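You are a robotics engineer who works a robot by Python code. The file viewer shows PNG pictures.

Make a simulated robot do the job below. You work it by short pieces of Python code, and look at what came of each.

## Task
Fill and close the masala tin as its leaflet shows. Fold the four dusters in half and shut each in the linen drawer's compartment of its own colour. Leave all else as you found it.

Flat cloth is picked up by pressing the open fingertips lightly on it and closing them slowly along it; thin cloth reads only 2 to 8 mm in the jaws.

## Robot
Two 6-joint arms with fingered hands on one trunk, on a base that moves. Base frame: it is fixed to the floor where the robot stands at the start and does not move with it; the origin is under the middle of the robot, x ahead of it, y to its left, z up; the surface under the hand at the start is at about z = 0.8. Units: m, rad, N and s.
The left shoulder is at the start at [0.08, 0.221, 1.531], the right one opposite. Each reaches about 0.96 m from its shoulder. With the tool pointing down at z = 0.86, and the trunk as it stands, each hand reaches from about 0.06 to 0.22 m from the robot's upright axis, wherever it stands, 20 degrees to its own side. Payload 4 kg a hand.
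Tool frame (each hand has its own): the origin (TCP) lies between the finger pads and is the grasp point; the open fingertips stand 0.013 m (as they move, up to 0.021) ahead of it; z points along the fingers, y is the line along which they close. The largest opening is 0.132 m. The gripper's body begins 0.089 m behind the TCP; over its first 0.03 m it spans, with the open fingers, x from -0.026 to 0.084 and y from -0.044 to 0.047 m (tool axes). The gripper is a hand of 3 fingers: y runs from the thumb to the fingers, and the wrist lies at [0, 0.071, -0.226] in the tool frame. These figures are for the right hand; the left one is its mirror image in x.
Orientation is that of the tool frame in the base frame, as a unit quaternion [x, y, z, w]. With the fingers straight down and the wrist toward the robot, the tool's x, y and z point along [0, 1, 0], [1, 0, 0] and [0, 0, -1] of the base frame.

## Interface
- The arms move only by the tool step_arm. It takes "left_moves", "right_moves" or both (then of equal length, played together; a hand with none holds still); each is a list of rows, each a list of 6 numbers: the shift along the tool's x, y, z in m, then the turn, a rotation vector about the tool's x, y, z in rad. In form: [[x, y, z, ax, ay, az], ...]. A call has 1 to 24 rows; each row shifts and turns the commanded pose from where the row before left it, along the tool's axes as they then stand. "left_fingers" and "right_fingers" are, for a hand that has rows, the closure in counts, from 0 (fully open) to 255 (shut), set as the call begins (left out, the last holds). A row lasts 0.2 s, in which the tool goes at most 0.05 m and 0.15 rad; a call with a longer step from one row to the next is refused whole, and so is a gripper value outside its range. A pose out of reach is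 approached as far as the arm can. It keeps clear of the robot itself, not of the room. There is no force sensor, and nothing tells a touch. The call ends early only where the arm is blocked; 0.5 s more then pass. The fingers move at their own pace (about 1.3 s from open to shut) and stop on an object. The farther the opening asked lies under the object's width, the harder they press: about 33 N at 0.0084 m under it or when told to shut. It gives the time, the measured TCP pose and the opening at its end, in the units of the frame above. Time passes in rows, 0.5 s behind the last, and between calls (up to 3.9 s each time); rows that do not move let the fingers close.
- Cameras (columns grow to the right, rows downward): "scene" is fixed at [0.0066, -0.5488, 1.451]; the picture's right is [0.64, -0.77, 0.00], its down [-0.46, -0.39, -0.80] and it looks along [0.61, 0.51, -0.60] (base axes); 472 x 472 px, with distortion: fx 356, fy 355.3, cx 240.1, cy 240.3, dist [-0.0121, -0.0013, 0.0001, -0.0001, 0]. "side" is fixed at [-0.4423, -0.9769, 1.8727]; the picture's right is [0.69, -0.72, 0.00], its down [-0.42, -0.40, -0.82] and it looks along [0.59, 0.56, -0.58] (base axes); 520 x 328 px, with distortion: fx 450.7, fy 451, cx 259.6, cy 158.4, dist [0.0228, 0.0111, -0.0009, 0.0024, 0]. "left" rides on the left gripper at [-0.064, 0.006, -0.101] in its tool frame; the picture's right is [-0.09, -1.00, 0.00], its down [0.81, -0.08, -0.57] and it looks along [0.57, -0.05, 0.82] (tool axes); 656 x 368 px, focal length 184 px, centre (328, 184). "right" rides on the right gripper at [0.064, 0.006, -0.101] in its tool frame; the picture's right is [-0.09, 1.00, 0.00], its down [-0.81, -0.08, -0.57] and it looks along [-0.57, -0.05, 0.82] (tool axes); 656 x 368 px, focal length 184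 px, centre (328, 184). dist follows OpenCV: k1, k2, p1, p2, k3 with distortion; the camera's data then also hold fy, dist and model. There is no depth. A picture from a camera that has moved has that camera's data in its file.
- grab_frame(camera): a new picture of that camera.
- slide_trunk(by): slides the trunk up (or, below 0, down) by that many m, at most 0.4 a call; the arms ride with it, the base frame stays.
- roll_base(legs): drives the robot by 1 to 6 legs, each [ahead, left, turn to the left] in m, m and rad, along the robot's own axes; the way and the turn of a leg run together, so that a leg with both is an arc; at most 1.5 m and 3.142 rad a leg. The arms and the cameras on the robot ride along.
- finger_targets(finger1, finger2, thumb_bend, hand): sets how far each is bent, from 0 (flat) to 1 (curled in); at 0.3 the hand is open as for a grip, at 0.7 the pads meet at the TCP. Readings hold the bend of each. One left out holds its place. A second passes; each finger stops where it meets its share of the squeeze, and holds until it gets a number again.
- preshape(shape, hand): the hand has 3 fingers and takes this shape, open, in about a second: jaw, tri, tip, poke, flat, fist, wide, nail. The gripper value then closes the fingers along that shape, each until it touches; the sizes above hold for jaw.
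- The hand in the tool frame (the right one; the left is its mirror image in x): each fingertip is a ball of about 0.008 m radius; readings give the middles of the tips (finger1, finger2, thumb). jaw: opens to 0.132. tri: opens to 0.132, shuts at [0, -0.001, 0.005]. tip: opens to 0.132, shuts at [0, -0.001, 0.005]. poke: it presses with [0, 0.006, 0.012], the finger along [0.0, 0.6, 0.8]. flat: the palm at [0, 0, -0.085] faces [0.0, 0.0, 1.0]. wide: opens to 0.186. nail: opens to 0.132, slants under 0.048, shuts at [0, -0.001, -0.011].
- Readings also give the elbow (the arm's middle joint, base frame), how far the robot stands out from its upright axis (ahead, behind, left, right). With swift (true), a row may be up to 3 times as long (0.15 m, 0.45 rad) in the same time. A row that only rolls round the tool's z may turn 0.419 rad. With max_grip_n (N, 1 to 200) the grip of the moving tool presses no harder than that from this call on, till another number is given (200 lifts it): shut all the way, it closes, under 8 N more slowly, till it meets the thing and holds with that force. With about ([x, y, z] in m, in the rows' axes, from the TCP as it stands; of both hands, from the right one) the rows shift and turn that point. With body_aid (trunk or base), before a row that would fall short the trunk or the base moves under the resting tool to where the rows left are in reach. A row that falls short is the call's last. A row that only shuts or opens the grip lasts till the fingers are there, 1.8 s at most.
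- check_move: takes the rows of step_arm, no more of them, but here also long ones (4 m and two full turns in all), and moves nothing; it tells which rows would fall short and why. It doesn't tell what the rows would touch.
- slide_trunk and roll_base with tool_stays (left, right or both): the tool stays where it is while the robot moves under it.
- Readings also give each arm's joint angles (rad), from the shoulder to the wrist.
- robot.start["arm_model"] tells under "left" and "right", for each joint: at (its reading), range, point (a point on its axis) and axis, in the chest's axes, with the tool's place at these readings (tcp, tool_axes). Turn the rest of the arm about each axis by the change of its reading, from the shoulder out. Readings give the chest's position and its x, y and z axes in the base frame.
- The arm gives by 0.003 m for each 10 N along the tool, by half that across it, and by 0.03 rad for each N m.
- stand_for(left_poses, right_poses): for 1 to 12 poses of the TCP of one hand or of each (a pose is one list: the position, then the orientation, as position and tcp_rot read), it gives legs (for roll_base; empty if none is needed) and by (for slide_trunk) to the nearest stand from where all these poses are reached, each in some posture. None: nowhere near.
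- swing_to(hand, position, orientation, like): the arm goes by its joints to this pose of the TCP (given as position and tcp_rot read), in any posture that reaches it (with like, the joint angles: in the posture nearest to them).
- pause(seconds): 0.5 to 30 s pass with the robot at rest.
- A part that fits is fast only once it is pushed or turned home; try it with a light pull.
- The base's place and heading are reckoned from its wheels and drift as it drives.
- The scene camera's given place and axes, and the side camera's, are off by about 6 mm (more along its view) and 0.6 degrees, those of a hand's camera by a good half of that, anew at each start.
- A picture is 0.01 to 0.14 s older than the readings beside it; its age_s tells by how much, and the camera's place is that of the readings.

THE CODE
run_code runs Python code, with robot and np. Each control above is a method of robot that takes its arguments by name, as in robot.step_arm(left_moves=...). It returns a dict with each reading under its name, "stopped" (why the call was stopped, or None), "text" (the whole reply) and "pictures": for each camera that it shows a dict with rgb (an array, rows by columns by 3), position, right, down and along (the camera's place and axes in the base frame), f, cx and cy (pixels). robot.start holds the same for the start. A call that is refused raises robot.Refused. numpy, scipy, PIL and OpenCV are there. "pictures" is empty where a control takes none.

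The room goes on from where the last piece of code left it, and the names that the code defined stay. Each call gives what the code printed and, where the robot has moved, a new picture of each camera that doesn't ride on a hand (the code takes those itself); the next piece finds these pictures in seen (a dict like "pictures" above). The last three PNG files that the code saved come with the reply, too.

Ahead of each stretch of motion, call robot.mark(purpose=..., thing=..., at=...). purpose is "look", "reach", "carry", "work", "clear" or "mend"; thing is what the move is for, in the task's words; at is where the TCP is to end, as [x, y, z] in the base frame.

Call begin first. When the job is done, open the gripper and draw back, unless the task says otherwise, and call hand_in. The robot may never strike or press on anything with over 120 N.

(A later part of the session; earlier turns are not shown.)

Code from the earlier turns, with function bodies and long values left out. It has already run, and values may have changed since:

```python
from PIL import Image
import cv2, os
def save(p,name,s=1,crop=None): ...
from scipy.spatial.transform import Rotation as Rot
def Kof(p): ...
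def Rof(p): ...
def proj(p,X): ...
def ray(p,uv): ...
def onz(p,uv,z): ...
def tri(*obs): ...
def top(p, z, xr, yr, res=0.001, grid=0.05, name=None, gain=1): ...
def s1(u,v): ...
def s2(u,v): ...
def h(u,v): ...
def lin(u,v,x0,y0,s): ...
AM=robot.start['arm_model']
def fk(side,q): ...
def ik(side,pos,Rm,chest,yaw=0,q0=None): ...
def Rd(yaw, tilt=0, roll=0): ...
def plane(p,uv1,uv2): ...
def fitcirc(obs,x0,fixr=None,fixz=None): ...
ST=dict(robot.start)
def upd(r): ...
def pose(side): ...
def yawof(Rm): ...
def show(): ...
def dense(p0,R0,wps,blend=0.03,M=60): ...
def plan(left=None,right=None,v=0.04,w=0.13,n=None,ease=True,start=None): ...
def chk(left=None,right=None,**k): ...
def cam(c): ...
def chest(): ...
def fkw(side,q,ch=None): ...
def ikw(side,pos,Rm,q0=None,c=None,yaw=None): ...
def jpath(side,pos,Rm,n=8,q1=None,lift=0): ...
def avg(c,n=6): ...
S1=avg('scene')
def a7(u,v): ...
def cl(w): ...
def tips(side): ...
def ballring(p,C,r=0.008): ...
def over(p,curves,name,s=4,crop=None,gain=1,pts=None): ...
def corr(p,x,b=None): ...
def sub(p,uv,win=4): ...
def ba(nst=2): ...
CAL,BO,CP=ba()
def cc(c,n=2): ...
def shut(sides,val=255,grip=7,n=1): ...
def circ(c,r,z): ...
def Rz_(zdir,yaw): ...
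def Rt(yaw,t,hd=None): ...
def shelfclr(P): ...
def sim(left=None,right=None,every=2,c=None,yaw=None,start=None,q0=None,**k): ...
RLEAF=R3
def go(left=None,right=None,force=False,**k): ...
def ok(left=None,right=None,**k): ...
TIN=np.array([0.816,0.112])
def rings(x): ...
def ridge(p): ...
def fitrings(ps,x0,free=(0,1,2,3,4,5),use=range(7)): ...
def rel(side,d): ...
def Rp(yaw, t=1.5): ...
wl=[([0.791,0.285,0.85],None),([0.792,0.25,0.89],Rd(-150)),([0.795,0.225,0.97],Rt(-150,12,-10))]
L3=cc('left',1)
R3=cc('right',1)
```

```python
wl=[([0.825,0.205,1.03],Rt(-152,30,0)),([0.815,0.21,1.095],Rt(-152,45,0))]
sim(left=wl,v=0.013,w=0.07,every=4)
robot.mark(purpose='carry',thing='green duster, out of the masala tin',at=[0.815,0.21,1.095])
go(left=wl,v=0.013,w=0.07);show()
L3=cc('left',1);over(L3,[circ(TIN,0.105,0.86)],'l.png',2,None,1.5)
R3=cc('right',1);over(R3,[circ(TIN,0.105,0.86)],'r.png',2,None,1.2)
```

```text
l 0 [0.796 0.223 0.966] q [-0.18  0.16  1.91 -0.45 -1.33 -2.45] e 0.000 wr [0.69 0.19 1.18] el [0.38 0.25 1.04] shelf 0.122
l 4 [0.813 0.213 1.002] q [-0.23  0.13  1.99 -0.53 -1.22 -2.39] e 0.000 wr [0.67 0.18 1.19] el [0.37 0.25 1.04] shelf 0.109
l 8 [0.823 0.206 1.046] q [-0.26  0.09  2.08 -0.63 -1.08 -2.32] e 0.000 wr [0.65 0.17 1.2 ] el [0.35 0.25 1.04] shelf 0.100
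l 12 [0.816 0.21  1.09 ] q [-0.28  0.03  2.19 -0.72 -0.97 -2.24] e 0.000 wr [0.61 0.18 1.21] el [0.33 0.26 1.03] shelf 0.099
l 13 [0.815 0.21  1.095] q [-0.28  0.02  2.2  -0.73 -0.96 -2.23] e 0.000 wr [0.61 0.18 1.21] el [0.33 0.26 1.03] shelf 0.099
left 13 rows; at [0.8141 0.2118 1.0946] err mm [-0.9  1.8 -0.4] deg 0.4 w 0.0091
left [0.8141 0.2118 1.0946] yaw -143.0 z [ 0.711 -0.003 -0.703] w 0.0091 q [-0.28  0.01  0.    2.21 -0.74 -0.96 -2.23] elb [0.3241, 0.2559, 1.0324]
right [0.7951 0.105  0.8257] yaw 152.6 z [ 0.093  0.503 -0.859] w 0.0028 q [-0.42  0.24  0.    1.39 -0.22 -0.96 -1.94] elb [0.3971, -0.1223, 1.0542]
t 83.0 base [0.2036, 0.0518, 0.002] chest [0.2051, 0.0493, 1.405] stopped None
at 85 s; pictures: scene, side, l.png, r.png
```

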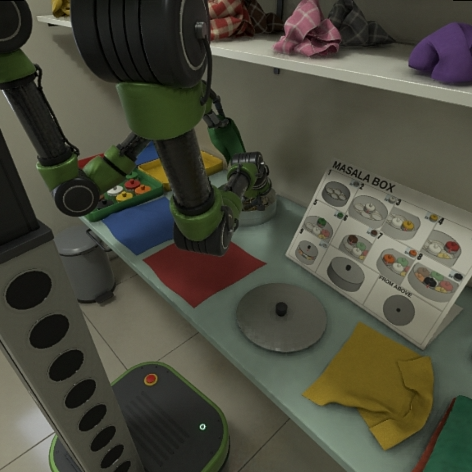

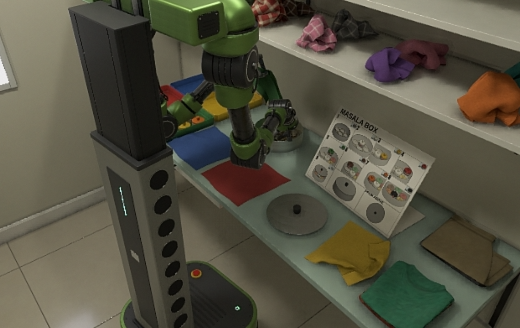

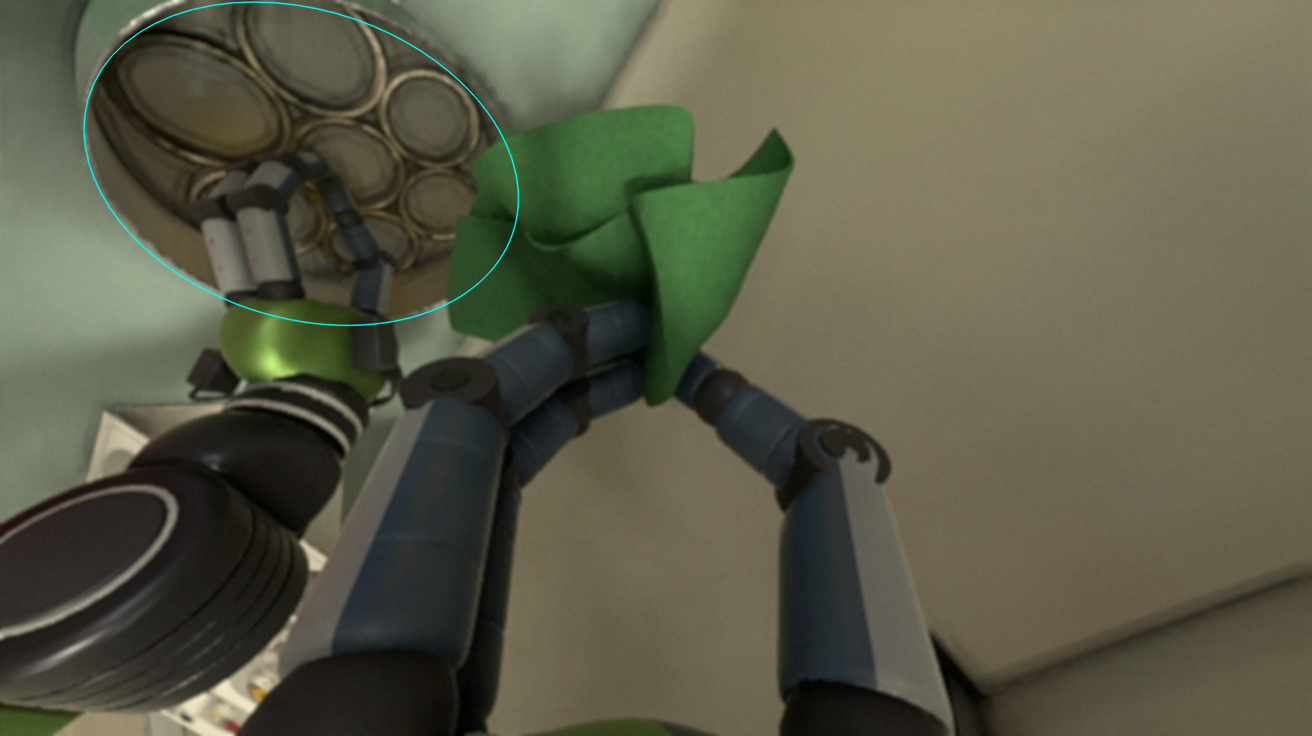

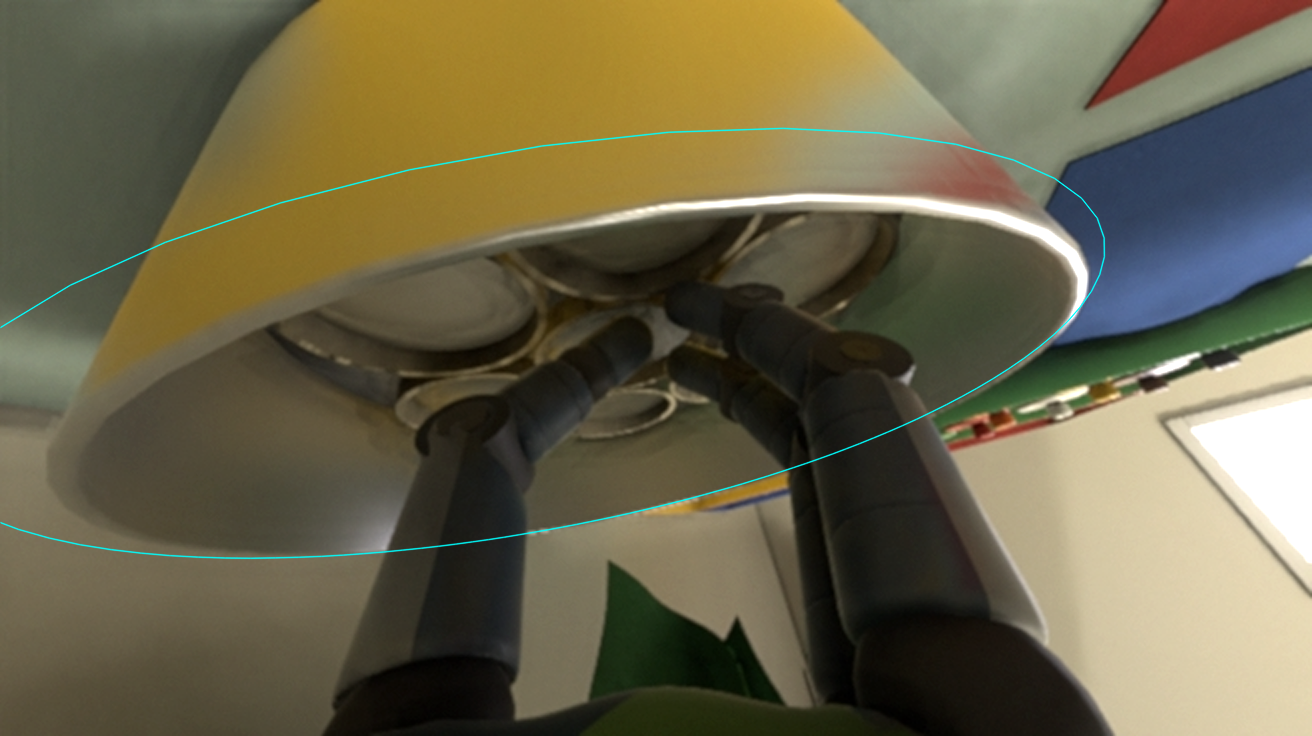

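```python
LTIN=L3
wr=[([0.78,0.08,0.90],None),([0.70,-0.02,0.95],Rd(140)),([0.58,-0.28,0.97],Rd(110)),([0.52,-0.52,0.97],Rd(88))]
wl=[([0.78,0.21,1.095],None),([0.72,0.20,1.095],Rt(-145,42,-10)),([0.66,0.12,1.09],Rt(-130,40,-25)),([0.58,-0.04,1.075],Rt(-110,38,-50))]
wl2=[([0.51,-0.22,1.01],Rt(-95,35,-62)),([0.51,-0.13,0.89],Rt(-88,25,-50)),([0.515,-0.04,0.84],Rt(-84,20,-35)),([0.52,0.01,0.832],Rt(-82,20,-28))]
sim(left=wl,right=wr,every=4);print(ok(left=wl,right=wr))
print(ok(left=wl+wl2,right=wr+[(None,None)]*4))
sim(left=wl2,start={'left':(np.array(wl[-1][0]),wl[-1][1])},every=2)
```

```text
l 0 [0.814 0.212 1.095] q [-0.27  0.02  2.2  -0.72 -0.95 -2.24] e 0.000 wr [0.61 0.18 1.21] el [0.33 0.26 1.03] shelf 0.101
l 4 [0.762 0.207 1.095] q [-0.31 -0.09  2.34 -0.73 -1.04 -2.19] e 0.000 wr [0.56 0.18 1.22] el [0.29 0.27 1.03] shelf 0.111
l 8 [0.714 0.191 1.094] q [-0.37 -0.15  2.46 -0.7  -1.21 -2.08] e 0.000 wr [0.52 0.18 1.23] el [0.26 0.28 1.03] shelf 0.118
l 12 [0.682 0.149 1.092] q [-0.51 -0.14  2.5  -0.77 -1.43 -1.89] e 0.000 wr [0.5  0.14 1.24] el [0.27 0.28 1.03] shelf 0.127
l 16 [0.644 0.088 1.087] q [-0.7  -0.09  2.5  -0.82 -1.71 -1.67] e 0.000 wr [0.48 0.1  1.26] el [0.29 0.26 1.03] shelf 0.139
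l 20 [ 0.595 -0.01   1.078] q [-0.92  0.03  2.4  -0.77 -2.01 -1.35] e 0.005 wr [0.46 0.03 1.27] el [0.31 0.23 1.03] shelf 0.156
l 21 [ 0.585 -0.03   1.076] q [-0.95  0.03  2.39 -0.72 -2.01 -1.26] e 0.012 wr [0.46 0.02 1.26] el [0.31 0.23 1.03] shelf 0.162
l 22 [ 0.58  -0.04   1.075] q [-0.96  0.03  2.38 -0.7  -2.01 -1.21] e 0.015 wr [0.46 0.02 1.26] el [0.31 0.23 1.03] shelf 0.164
r 0 [0.795 0.105 0.826] q [-0.43  0.25  1.37 -0.22 -0.96 -1.94] e 0.000 wr [0.71 0.02 1.03] el [ 0.4  -0.12  1.05] shelf 0.266
r 4 [0.756 0.05  0.915] q [-0.42  0.18  1.77 -0.31 -1.38 -2.05] e 0.000 wr [0.68 0.01 1.13] el [ 0.38 -0.13  1.04] shelf 0.164
r 8 [ 0.687 -0.048  0.952] q [-0.45  0.11  1.99 -0.66 -1.77 -2.18] e 0.000 wr [0.64 0.   1.18] el [ 0.35 -0.14  1.04] shelf 0.120
r 12 [ 0.623 -0.186  0.963] q [-0.15 -0.09  2.25 -0.66 -1.8  -2.23] e 0.000 wr [ 0.59 -0.13  1.19] el [ 0.29 -0.17  1.03] shelf 0.115
r 16 [ 0.568 -0.328  0.97 ] q [ 0.32 -0.16  2.34 -0.58 -1.73 -2.38] e 0.000 wr [ 0.55 -0.26  1.2 ] el [ 0.26 -0.17  1.03] shelf 0.117
r 20 [ 0.531 -0.476  0.97 ] q [ 0.76 -0.    2.19 -0.47 -1.64 -2.53] e 0.000 wr [ 0.53 -0.4   1.2 ] el [ 0.31 -0.2   1.03] shelf 0.119
r 22 [ 0.52 -0.52  0.97] q [ 0.86  0.07  2.11 -0.46 -1.62 -2.54] e 0.000 wr [ 0.52 -0.45  1.2 ] el [ 0.32 -0.22  1.03] shelf 0.119
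arm-arm [0.23 0.23 0.22 0.21 0.2  0.2  0.19 0.18 0.2  0.22 0.24 0.26 0.29 0.31
 0.33 0.35 0.34 0.32 0.3  0.29 0.27 0.27 0.26]
left hand would fall short: row 20, 21, 22 (row 20: joint 5 at its end (1 is at the shoulder); short by 0.015 m and 0.052 rad; no clear posture reaches the last pose from
left hand would fall short: row 14, 15, 16, 17, 18, 19, 20, 21, 22, 23, 24 (row 14: joint 5 at its end (1 is at the shoulder); short by 0.036 m and 0.105 rad; the last po
l 0 [ 0.58  -0.04   1.075] q [-0.96  0.03  2.38 -0.7  -2.01 -1.21] e 0.015 wr [0.46 0.02 1.26] el [0.31 0.23 1.03] shelf 0.164
l 1 [ 0.573 -0.058  1.068] q [-1.    0.04  2.34 -0.68 -2.01 -1.14] e 0.019 wr [0.45 0.   1.25] el [0.31 0.22 1.03] shelf 0.171
l 2 [ 0.561 -0.088  1.058] q [-1.05  0.06  2.27 -0.65 -2.01 -1.03] e 0.025 wr [ 0.45 -0.02  1.24] el [0.31 0.22 1.03] shelf 0.181
l 3 [ 0.549 -0.12   1.046] q [-1.1   0.09  2.19 -0.6  -2.01 -0.91] e 0.029 wr [ 0.44 -0.05  1.23] el [0.31 0.2  1.04] shelf 0.191
l 4 [ 0.536 -0.153  1.034] q [-1.14  0.13  2.1  -0.54 -2.01 -0.79] e 0.032 wr [ 0.44 -0.08  1.22] el [0.32 0.19 1.04] shelf 0.199
l 5 [ 0.523 -0.186  1.022] q [-1.18  0.19  2.   -0.48 -2.01 -0.67] e 0.033 wr [ 0.44 -0.11  1.21] el [0.32 0.17 1.04] shelf 0.206
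l 6 [ 0.51  -0.219  1.01 ] q [-1.22  0.25  1.89 -0.42 -2.01 -0.56] e 0.032 wr [ 0.43 -0.14  1.2 ] el [0.33 0.15 1.05] shelf 0.209
l 7 [ 0.51  -0.198  0.981] q [-1.21  0.2   1.88 -0.41 -2.01 -0.53] e 0.030 wr [ 0.43 -0.13  1.18] el [0.32 0.16 1.05] shelf 0.221
l 8 [ 0.51  -0.176  0.951] q [-1.19  0.15  1.87 -0.41 -2.01 -0.51] e 0.028 wr [ 0.44 -0.12  1.15] el [0.32 0.18 1.04] shelf 0.234
l 9 [ 0.51  -0.154  0.922] q [-1.18  0.12  1.84 -0.4  -2.01 -0.48] e 0.026 wr [ 0.44 -0.11  1.13] el [0.31 0.19 1.04] shelf 0.248
l 10 [ 0.51  -0.131  0.892] q [-1.16  0.08  1.8  -0.4  -2.01 -0.45] e 0.023 wr [ 0.44 -0.1   1.11] el [0.31 0.21 1.04] shelf 0.264
l 11 [ 0.512 -0.1    0.873] q [-1.14  0.03  1.82 -0.41 -2.01 -0.45] e 0.022 wr [ 0.45 -0.08  1.09] el [0.3  0.22 1.03] shelf 0.277
l 12 [ 0.513 -0.067  0.855] q [-1.1  -0.02  1.83 -0.42 -2.01 -0.46] e 0.021 wr [ 0.45 -0.06  1.07] el [0.29 0.24 1.03] shelf 0.289
l 13 [ 0.516 -0.034  0.839] q [-1.07 -0.07  1.84 -0.44 -2.01 -0.46] e 0.019 wr [ 0.45 -0.04  1.06] el [0.29 0.26 1.03] shelf 0.300
l 14 [ 0.519 -0.005  0.834] q [-1.03 -0.12  1.88 -0.46 -2.01 -0.48] e 0.017 wr [ 0.45 -0.02  1.05] el [0.28 0.28 1.03] shelf 0.304
l 15 [0.52  0.01  0.832] q [-1.01 -0.15  1.89 -0.47 -2.01 -0.49] e 0.015 wr [ 0.45 -0.01  1.05] el [0.27 0.28 1.03] shelf 0.305
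at 87 s; pictures: scene, side
```

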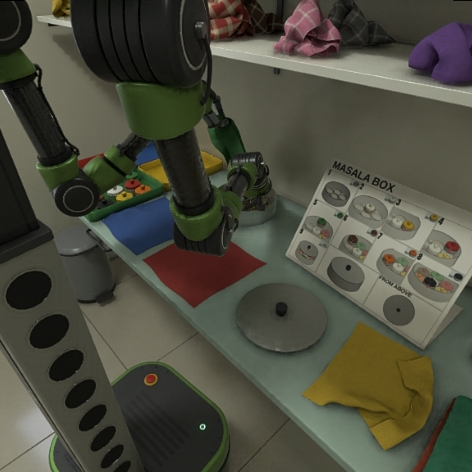

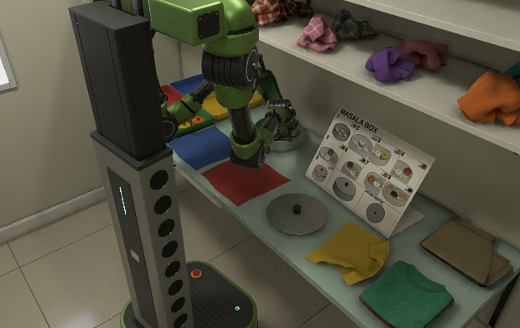

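```python
def margin(side,q):
    rg=np.array(AM[side]['range']);m=np.minimum(q-rg[:,0],rg[:,1]-q);m[2]=9;return m.min()
for P_ in ([0.58,-0.04,1.075],[0.51,-0.22,1.01],[0.51,-0.13,0.89],[0.515,-0.04,0.84],[0.52,0.02,0.832]):
    for yw in (-85,-100,-115):
        for t in range(10,70,5):
            hd=np.degrees(np.arctan2(P_[1]-0.27,P_[0]-0.28))
            q,e,pts=ik('left',P_,Rt(yw,t,hd),chest()[0],0,np.array([-1,0.1,0,2,-0.5,-1.8,-1]))
            if e<1e-4 and margin('left',q)>0.06: print(P_,yw,'tilt',t,'hd %.0f'%hd,q.round(2),pts[5].round(2),pts[3].round(2));break
        else: print(P_,yw,'none')
```

```text
[0.58, -0.04, 1.075] -85 tilt 60 hd -46 [-0.97 -0.13  0.    2.45 -0.51 -1.89 -0.56] [0.43 0.05 1.24] [0.28 0.28 1.03]
[0.58, -0.04, 1.075] -100 tilt 55 hd -46 [-1.01 -0.1   0.    2.43 -0.67 -1.88 -0.82] [0.43 0.04 1.24] [0.28 0.27 1.03]
[0.58, -0.04, 1.075] -115 tilt 45 hd -46 [-1.02 -0.02  0.    2.4  -0.79 -1.93 -1.18] [0.43 0.02 1.25] [0.3  0.24 1.03]
[0.51, -0.22, 1.01] -85 tilt 55 hd -65 [-1.19  0.13  0.    2.02 -0.25 -1.86 -0.28] [ 0.43 -0.1   1.19] [0.31 0.19 1.04]
[0.51, -0.22, 1.01] -100 tilt 50 hd -65 [-1.23  0.17  0.    1.99 -0.42 -1.9  -0.53] [ 0.42 -0.11  1.2 ] [0.31 0.17 1.04]
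[0.51, -0.22, 1.01] -115 tilt 45 hd -65 [-1.26  0.19  0.    1.96 -0.58 -1.88 -0.79] [ 0.41 -0.13  1.2 ] [0.31 0.16 1.04]
[0.51, -0.13, 0.89] -85 tilt 40 hd -60 [-1.13 -0.03  0.    1.92 -0.29 -1.86 -0.34] [ 0.44 -0.06  1.1 ] [0.29 0.24 1.03]
[0.51, -0.13, 0.89] -100 tilt 35 hd -60 [-1.17  0.01  0.    1.89 -0.45 -1.89 -0.58] [ 0.43 -0.08  1.11] [0.3  0.23 1.03]
[0.51, -0.13, 0.89] -115 tilt 25 hd -60 [-1.19  0.08  0.    1.82 -0.59 -1.94 -0.9 ] [ 0.43 -0.11  1.11] [0.31 0.2  1.04]
[0.515, -0.04, 0.84] -85 tilt 30 hd -53 [-1.04 -0.14  0.    1.93 -0.35 -1.9  -0.45] [ 0.45 -0.01  1.07] [0.27 0.28 1.03]
[0.515, -0.04, 0.84] -100 tilt 25 hd -53 [-1.08 -0.11  0.    1.9  -0.5  -1.91 -0.7 ] [ 0.44 -0.03  1.06] [0.28 0.27 1.03]
[0.515, -0.04, 0.84] -115 tilt 15 hd -53 [-1.09 -0.04  0.    1.83 -0.62 -1.94 -1.02] [ 0.45 -0.06  1.07] [0.29 0.25 1.03]
[0.52, 0.02, 0.832] -85 tilt 25 hd -46 [-0.95 -0.21  0.    1.97 -0.42 -1.94 -0.55] [0.46 0.02 1.06] [0.26 0.3  1.03]
[0.52, 0.02, 0.832] -100 tilt 20 hd -46 [-0.99 -0.18  0.    1.95 -0.55 -1.93 -0.81] [0.45 0.01 1.06] [0.26 0.29 1.03]
[0.52, 0.02, 0.832] -115 tilt 10 hd -46 [-1.   -0.12  0.    1.88 -0.65 -1.94 -1.14] [ 0.46 -0.02  1.06] [0.28 0.27 1.03]
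at 87 s; pictures: none, as the robot has not moved
```

```python
wl=[([0.78,0.21,1.095],None),([0.72,0.20,1.095],Rt(-145,45,-10)),([0.66,0.12,1.085],Rt(-130,48,-25)),([0.59,-0.04,1.07],Rt(-105,54,-46))]
wl2=[([0.515,-0.21,1.02],Rt(-92,54,-64)),([0.51,-0.14,0.90],Rt(-90,42,-60)),([0.515,-0.06,0.85],Rt(-88,32,-54)),([0.52,-0.01,0.838],Rt(-88,28,-50))]
print(ok(left=wl,right=wr));print(ok(left=wl+wl2,right=wr+[(None,None)]*4))
robot.mark(purpose='carry',thing='green duster',at=[0.59,-0.04,1.07])
go(left=wl,right=wr);show()
L3=cc('left',1);over(L3,[],'l.png',2,None,1.5)
save(cam('scene'),'s.png',4,(120,100,400,360))
```

```text
every row is in reach
every row is in reach
left 22 rows; at [ 0.5906 -0.0423  1.0695] err mm [ 0.6 -2.3 -0.5] deg 0.3 w 0.0091
right 22 rows; at [ 0.5175 -0.5201  0.9664] err mm [-2.5 -0.1 -3.6] deg 0.4 w 0.0028
left [ 0.5906 -0.0423  1.0695] yaw -116.4 z [ 0.559 -0.581 -0.591] w 0.0091 q [-1.01 -0.09  0.    2.4  -0.7  -1.84 -0.9 ] elb [0.2852, 0.2662, 1.0309]
right [ 0.5175 -0.5201  0.9664] yaw 88.1 z [ 0.004 -0.006 -1.   ] w 0.0028 q [ 0.88  0.05  0.    2.11 -0.44 -1.59 -2.55] elb [0.3222, -0.2147, 1.0337]
t 91.9 base [0.2036, 0.0517, 0.002] chest [0.2067, 0.0473, 1.406] stopped None
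at 93 s; pictures: scene, side, l.png, s.png
```

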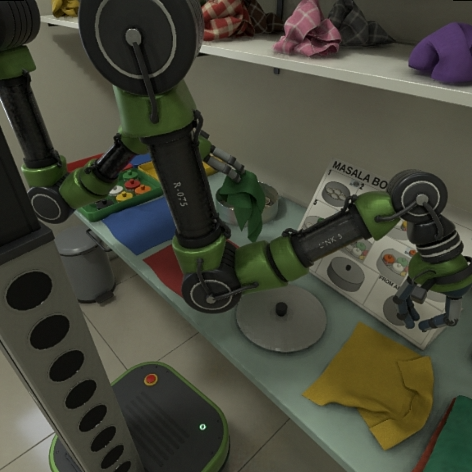

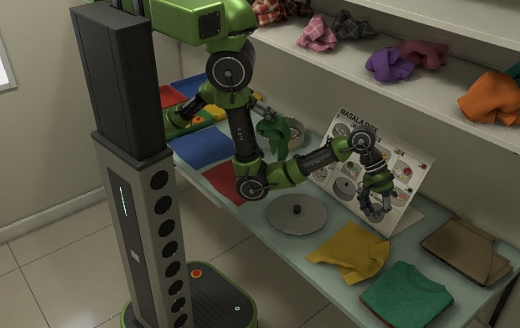

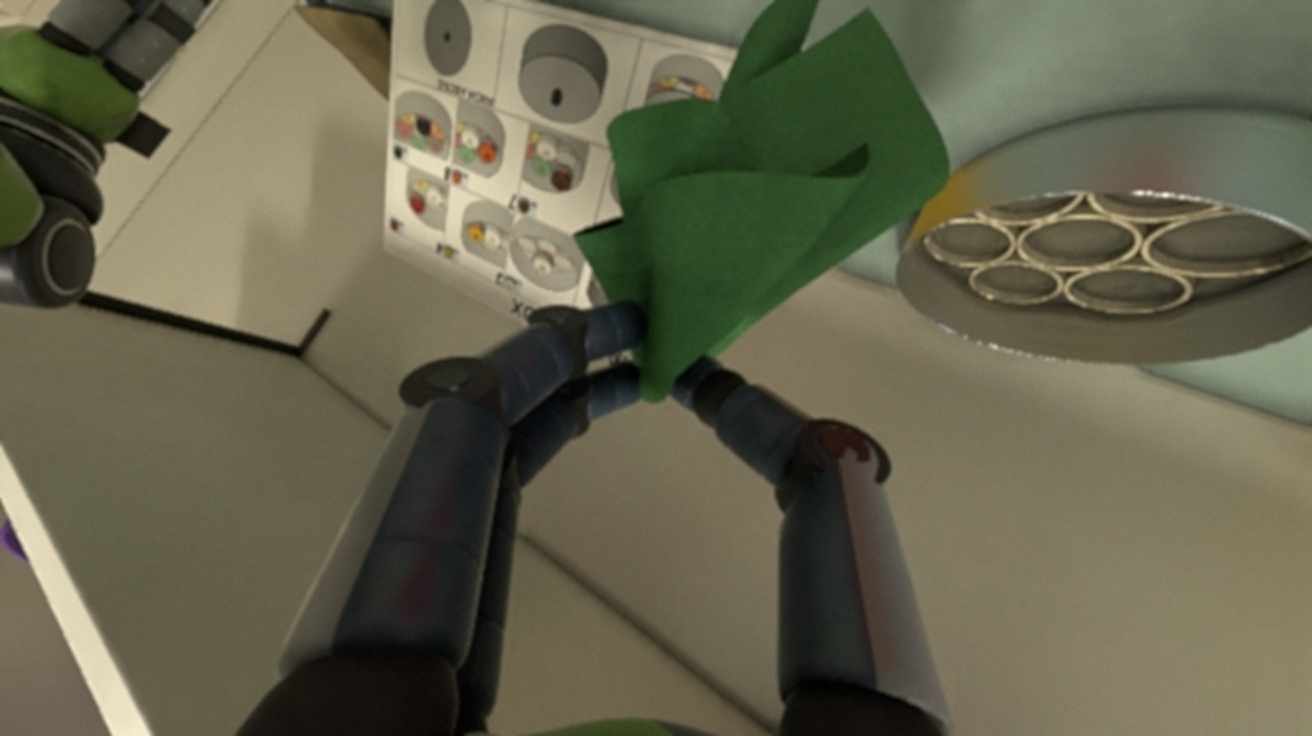

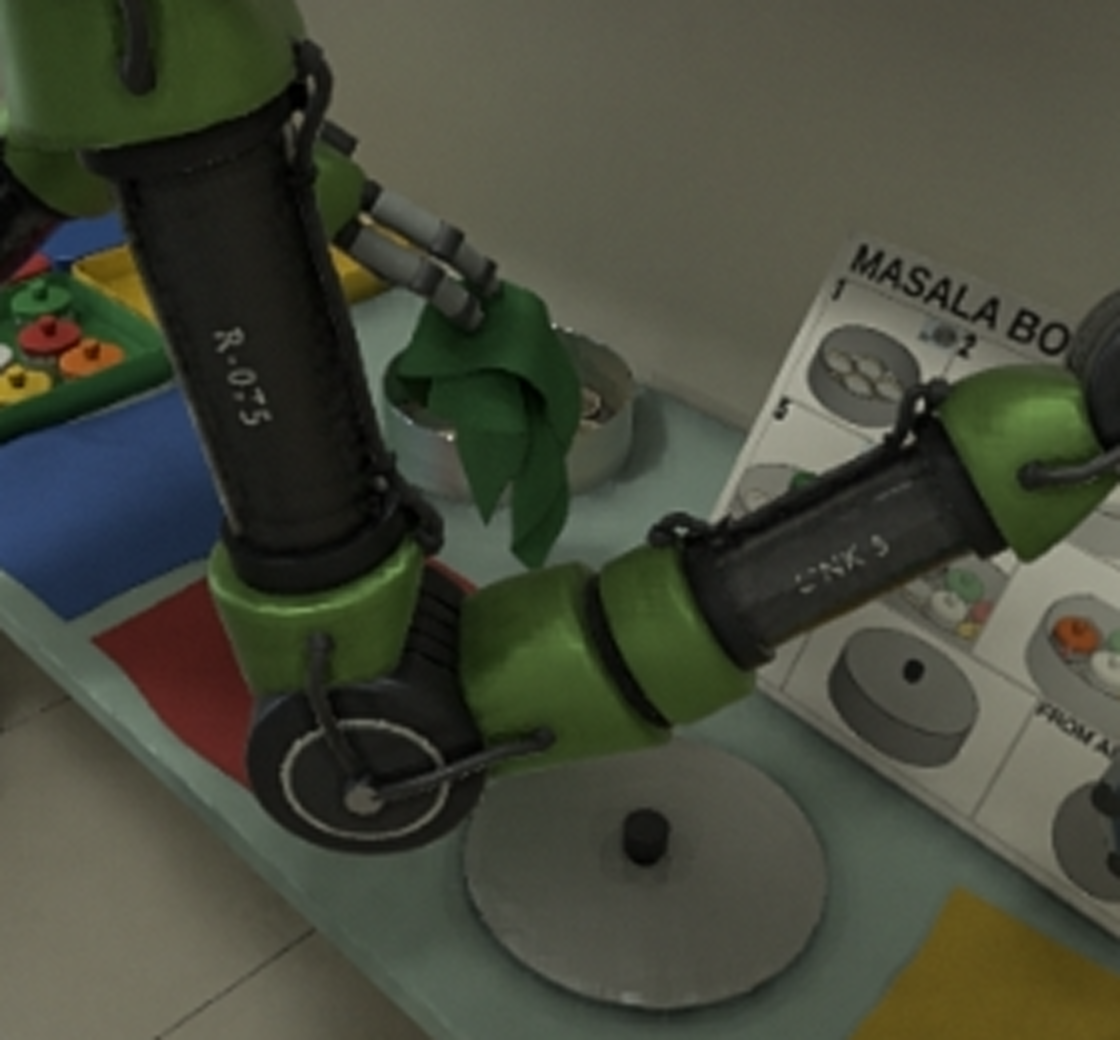

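```python
wl2=[([0.515,-0.235,1.04],Rt(-92,56,-65)),([0.51,-0.225,0.99],Rt(-92,53,-64)),([0.51,-0.14,0.89],Rt(-90,42,-60)),([0.515,-0.06,0.848],Rt(-88,32,-54)),([0.52,0.01,0.836],Rt(-88,27,-48))]
robot.mark(purpose='carry',thing='green duster',at=[0.52,0.01,0.836])
go(left=wl2,v=0.032);show()
L3=cc('left',1);over(L3,[],'l.png',2,None,1.5)
S3=cc('scene',2);D3=cc('side',2)
save(S3,'s.png',4,(120,160,400,360));save(D3,'d.png',6,(180,110,360,250))
```

```text
left 19 rows; at [0.5194 0.0111 0.8347] err mm [-0.6  1.1 -1.3] deg 0.3 w 0.0091
left [0.5194 0.0111 0.8347] yaw -91.5 z [ 0.307 -0.339 -0.889] w 0.0091 q [-0.99 -0.22  0.    1.99 -0.43 -1.9  -0.56] elb [0.2588, 0.3085, 1.0326]
right [ 0.5176 -0.5193  0.9664] yaw 88.1 z [ 0.004 -0.006 -1.   ] w 0.0028 q [ 0.87  0.05  0.    2.12 -0.44 -1.6  -2.55] elb [0.3222, -0.2147, 1.0337]
t 97.3 base [0.2037, 0.0517, 0.002] chest [0.2066, 0.0475, 1.406] stopped None
at 97 s; pictures: scene, side, l.png, s.png, d.png
```

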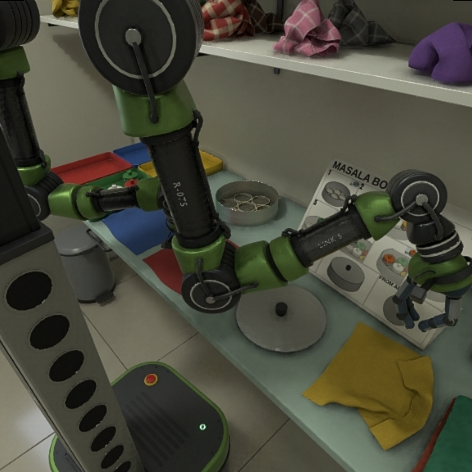

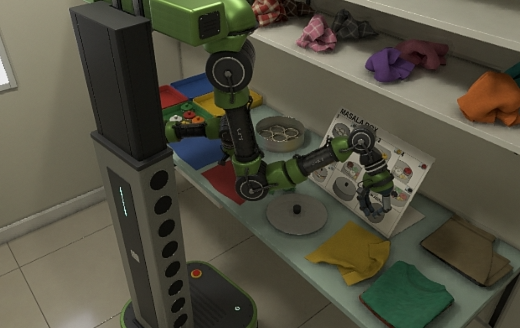

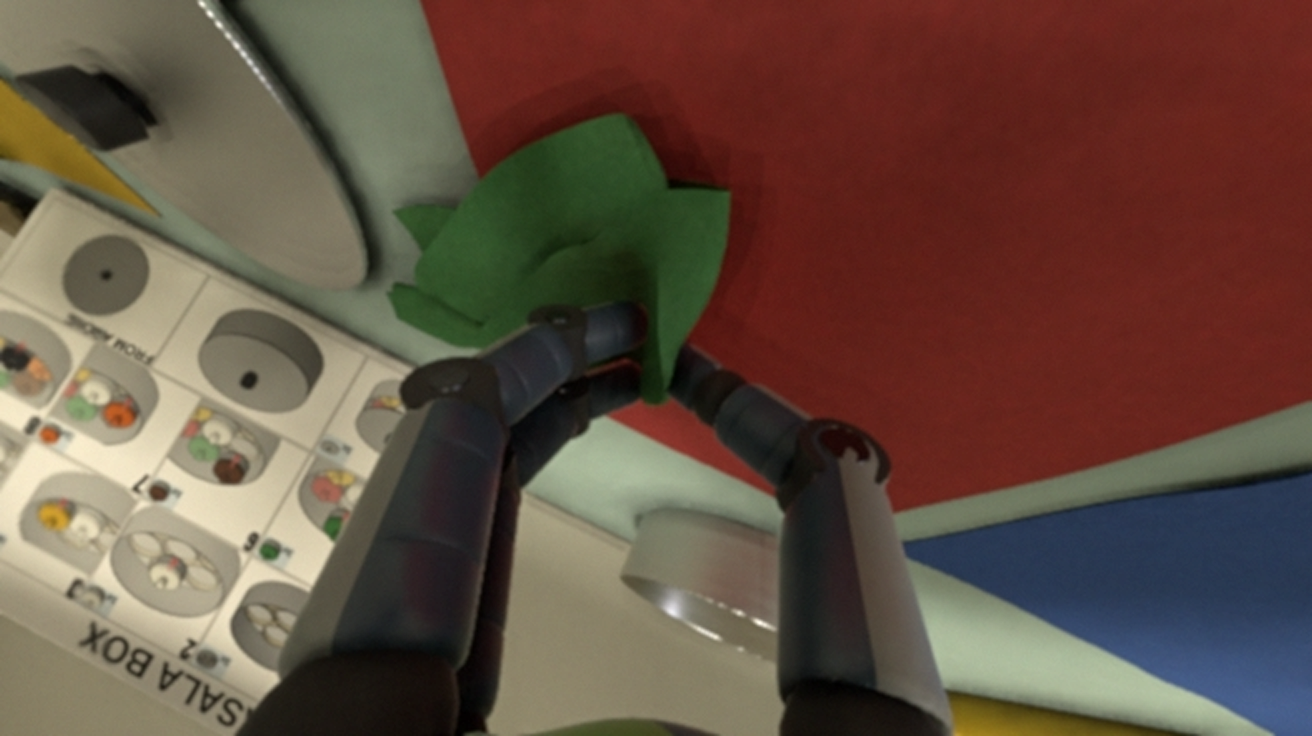

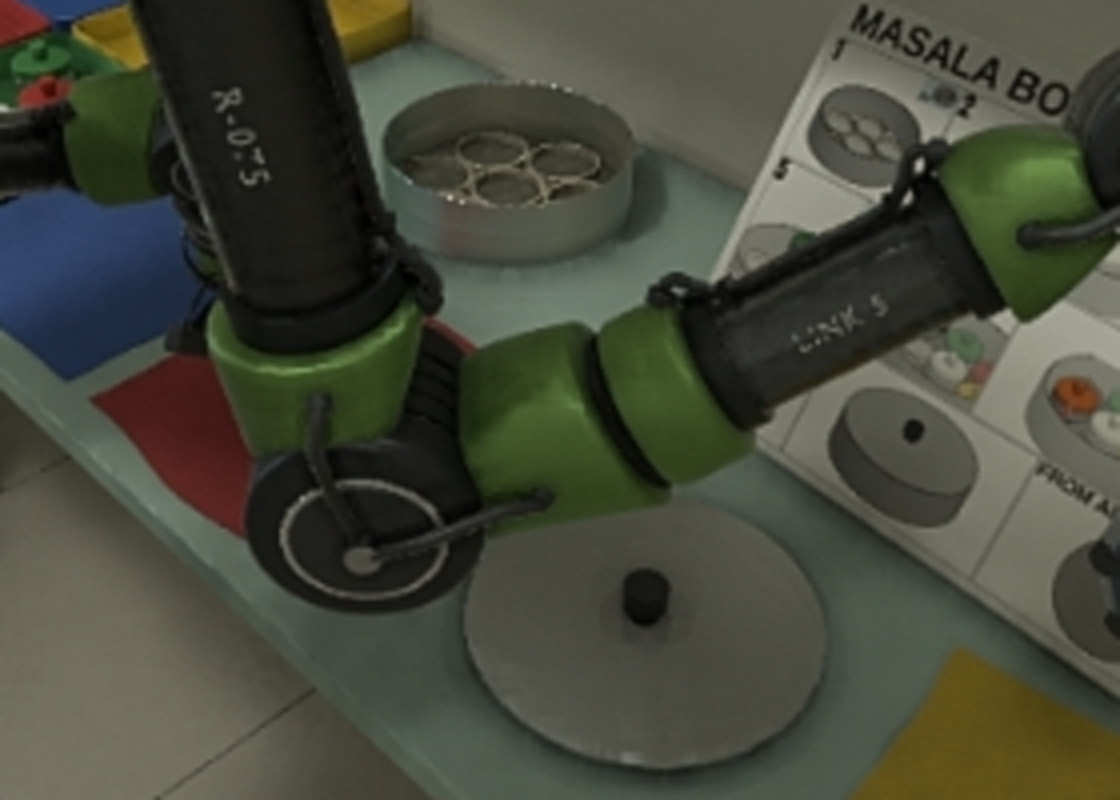

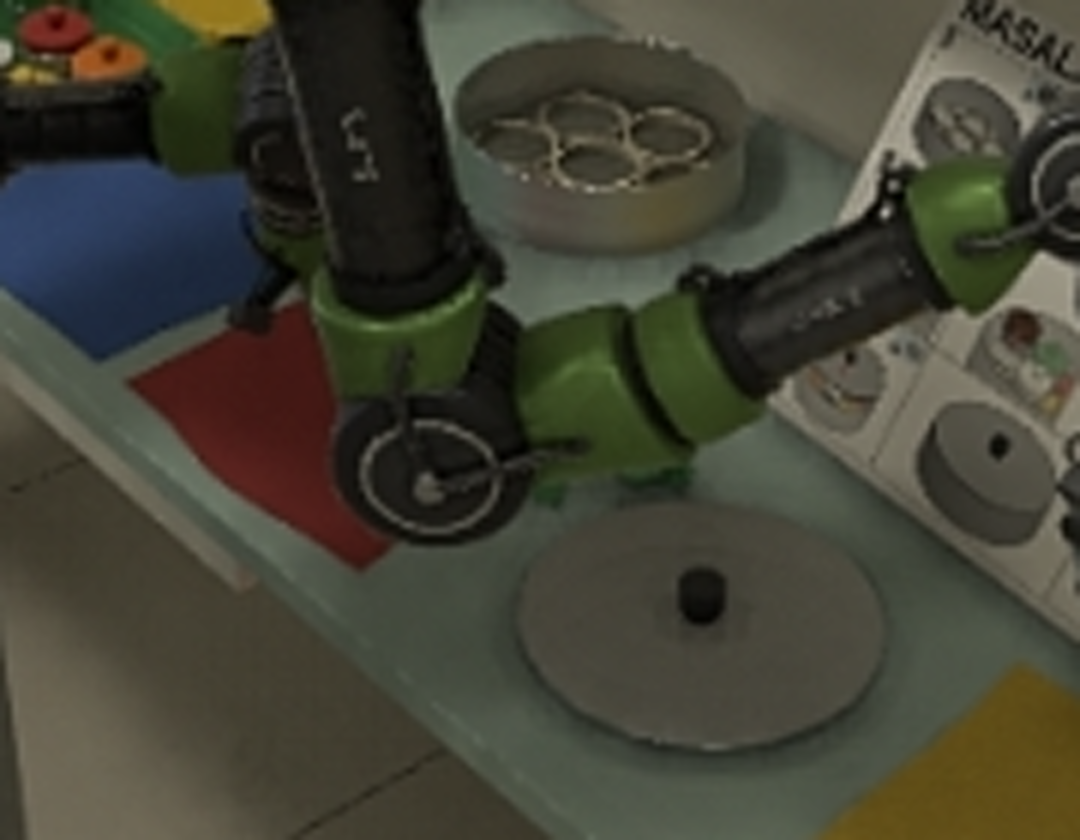

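```python
LLEAF=L3
def rect(p,quad,W=1260,H=900):
    Hm=cv2.getPerspectiveTransform(np.float32([[0,0],[W,0],[W,H],[0,H]]),np.float32(quad))
    return cv2.warpPerspective(p['rgb'],Hm,(W,H),flags=cv2.INTER_CUBIC|cv2.WARP_INVERSE_MAP)
TL=np.array([0.8358,-0.1746,1.0647]);BL=np.array([0.6986,-0.138,0.7995]);BR=np.array([0.6168,-0.5507,0.8016]);TRr=TL+BR-BL
Rl=corr(RLEAF,np.zeros(6))
for nm,p in (('a.png',RLEAF),('b.png',corr(S1,CAL['scene'])),('c.png',LLEAF)):
    im=rect(p,proj(p,[TL,TRr,BR,BL])).astype(float);im=np.clip(im*230/np.percentile(im,90),0,255).astype(np.uint8);Image.fromarray(im).save(nm)
```

```text
at 97 s; pictures: a.png, b.png, c.png
```

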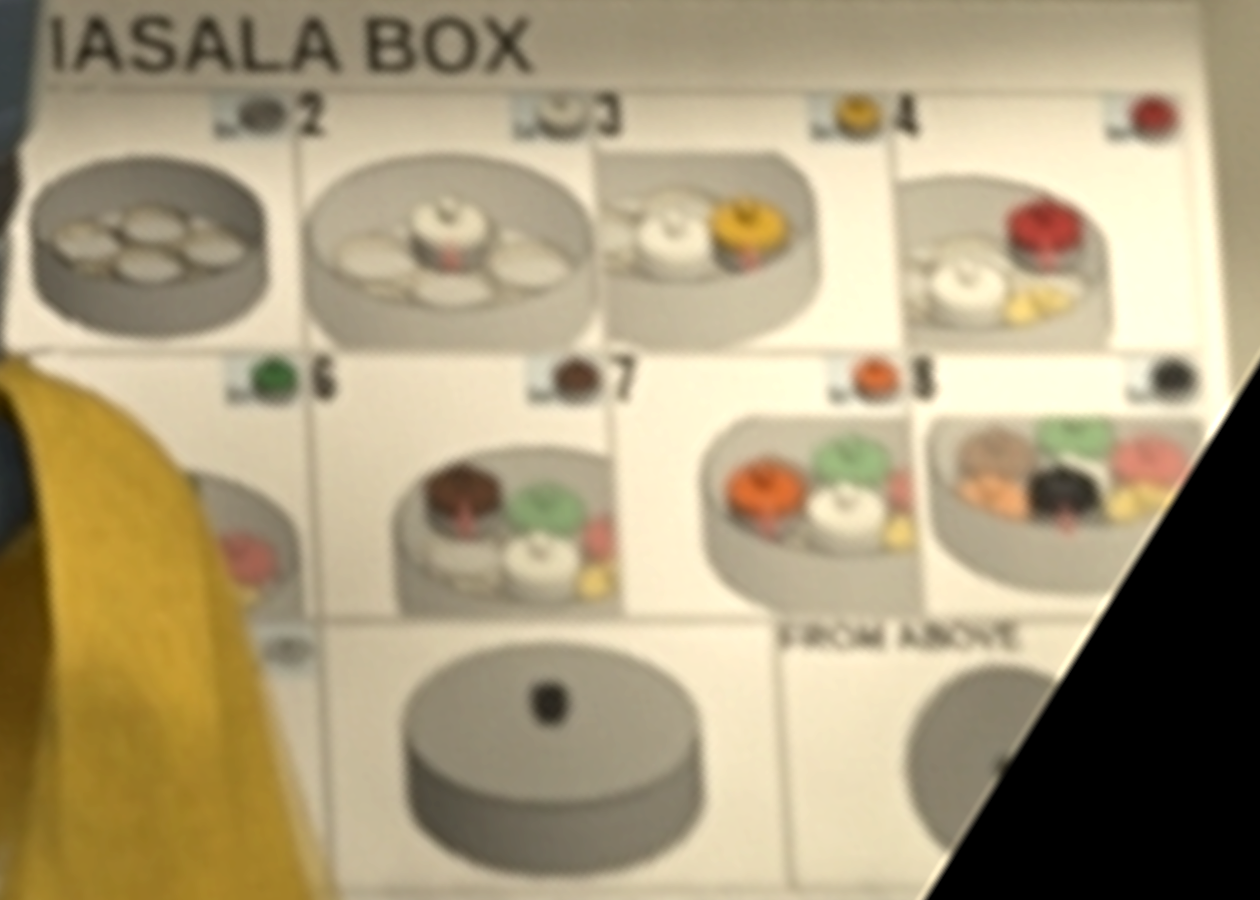

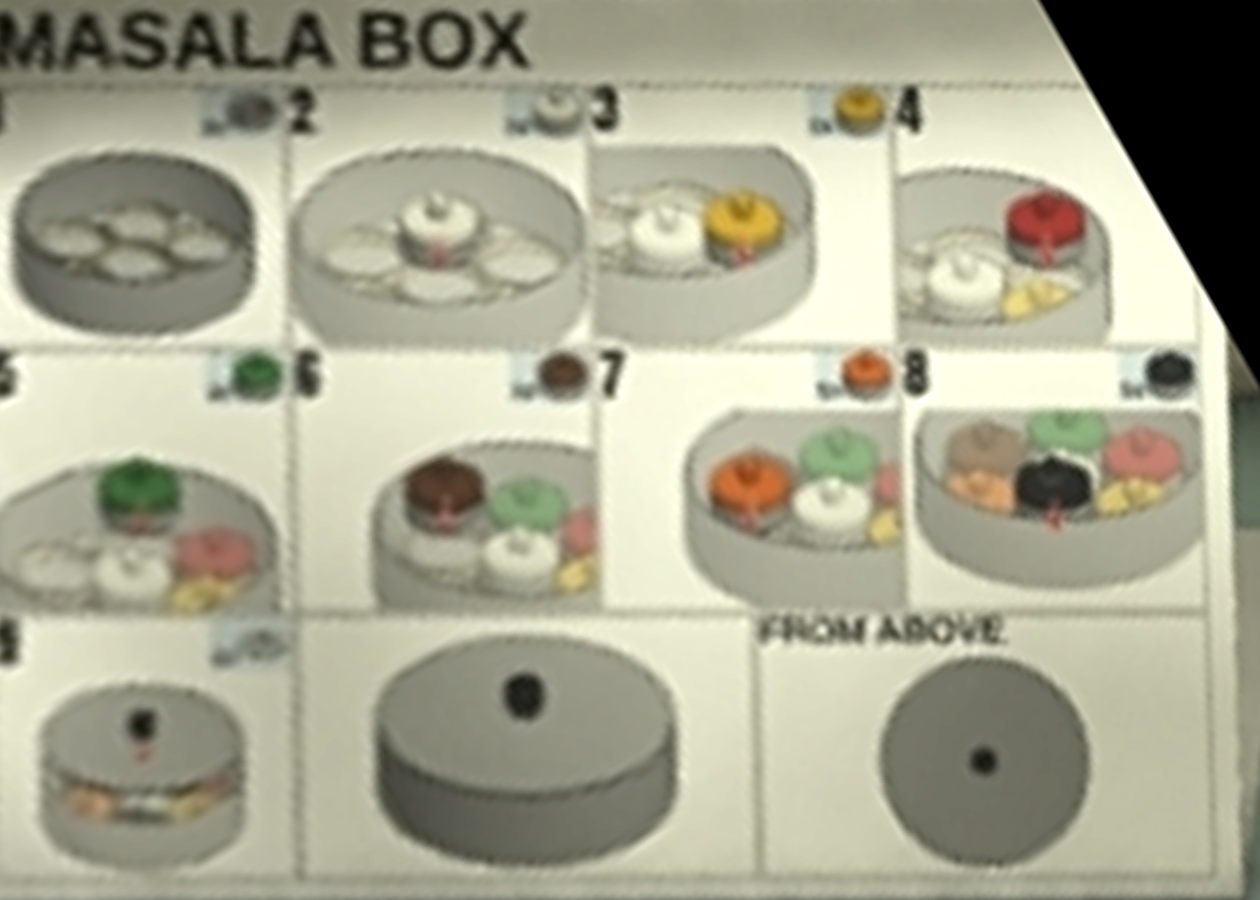

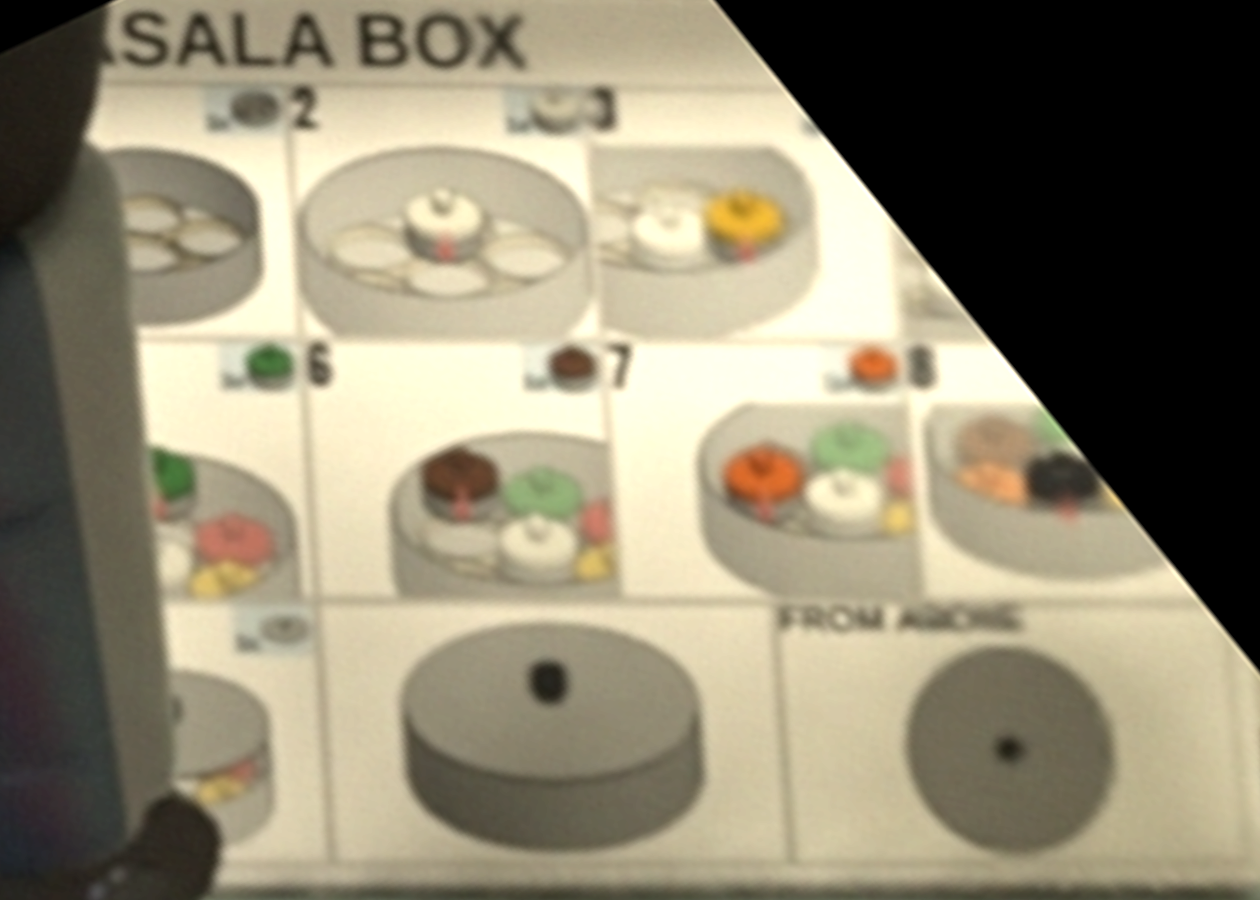

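```python
robot.mark(purpose='clear',thing='green duster',at=[0.525,0.03,0.89])
go(left=[([0.521,0.013,0.84],None),([0.525,0.03,0.89],Rt(-95,28,-46))],lf=cl(0.04),n=5,v=0.03)
wl=[([0.56,0.25,0.95],Rt(-105,8,-10)),([0.575,0.50,0.94],Rd(-108)),([0.577,0.531,0.905],Rd(-108))]
sim(left=wl,every=4)
robot.mark(purpose='reach',thing='white cup',at=[0.578,0.532,0.85])
go(left=wl,v=0.045);show()
L5=cc('left',3);over(L5,[],'l.png',2,None,1.2)
```

```text
left 5 rows; at [0.5239 0.0287 0.891 ] err mm [-1.1 -1.3  1. ] deg 0.7 w 0.0408
l 0 [0.524 0.029 0.891] q [-0.96 -0.25  2.16 -0.53 -1.97 -0.77] e 0.000 wr [0.44 0.04 1.11] el [0.25 0.31 1.03] shelf 0.271
l 4 [0.545 0.156 0.925] q [-0.62 -0.31  2.33 -0.67 -1.98 -1.35] e 0.000 wr [0.48 0.12 1.15] el [0.22 0.31 1.04] shelf 0.223
l 8 [0.563 0.307 0.948] q [-0.1  -0.31  2.39 -0.69 -1.77 -1.96] e 0.000 wr [0.52 0.24 1.17] el [0.2  0.27 1.04] shelf 0.192
l 12 [0.573 0.462 0.942] q [ 0.45 -0.16  2.25 -0.47 -1.56 -2.44] e 0.000 wr [0.55 0.4  1.17] el [0.26 0.26 1.03] shelf 0.189
l 15 [0.577 0.531 0.905] q [ 0.62 -0.08  2.06 -0.4  -1.4  -2.56] e 0.000 wr [0.56 0.46 1.13] el [0.29 0.27 1.03] shelf 0.216
left 14 rows; at [0.5784 0.5321 0.9069] err mm [1.4 1.1 1.9] deg 0.6 w 0.0408
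left [0.5784 0.5321 0.9069] yaw -107.9 z [ 0.009  0.005 -1.   ] w 0.0408 q [ 0.62 -0.09  0.    2.08 -0.39 -1.4  -2.55] elb [0.2866, 0.2711, 1.027]
right [ 0.516  -0.5198  0.9672] yaw 88.1 z [ 0.004 -0.006 -1.   ] w 0.0028 q [ 0.88  0.04  0.    2.12 -0.44 -1.6  -2.55] elb [0.3222, -0.2147, 1.0337]
t 102.9 base [0.2037, 0.0517, 0.002] chest [0.2069, 0.0499, 1.4061] stopped None
at 103 s; pictures: scene, side, l.png
```

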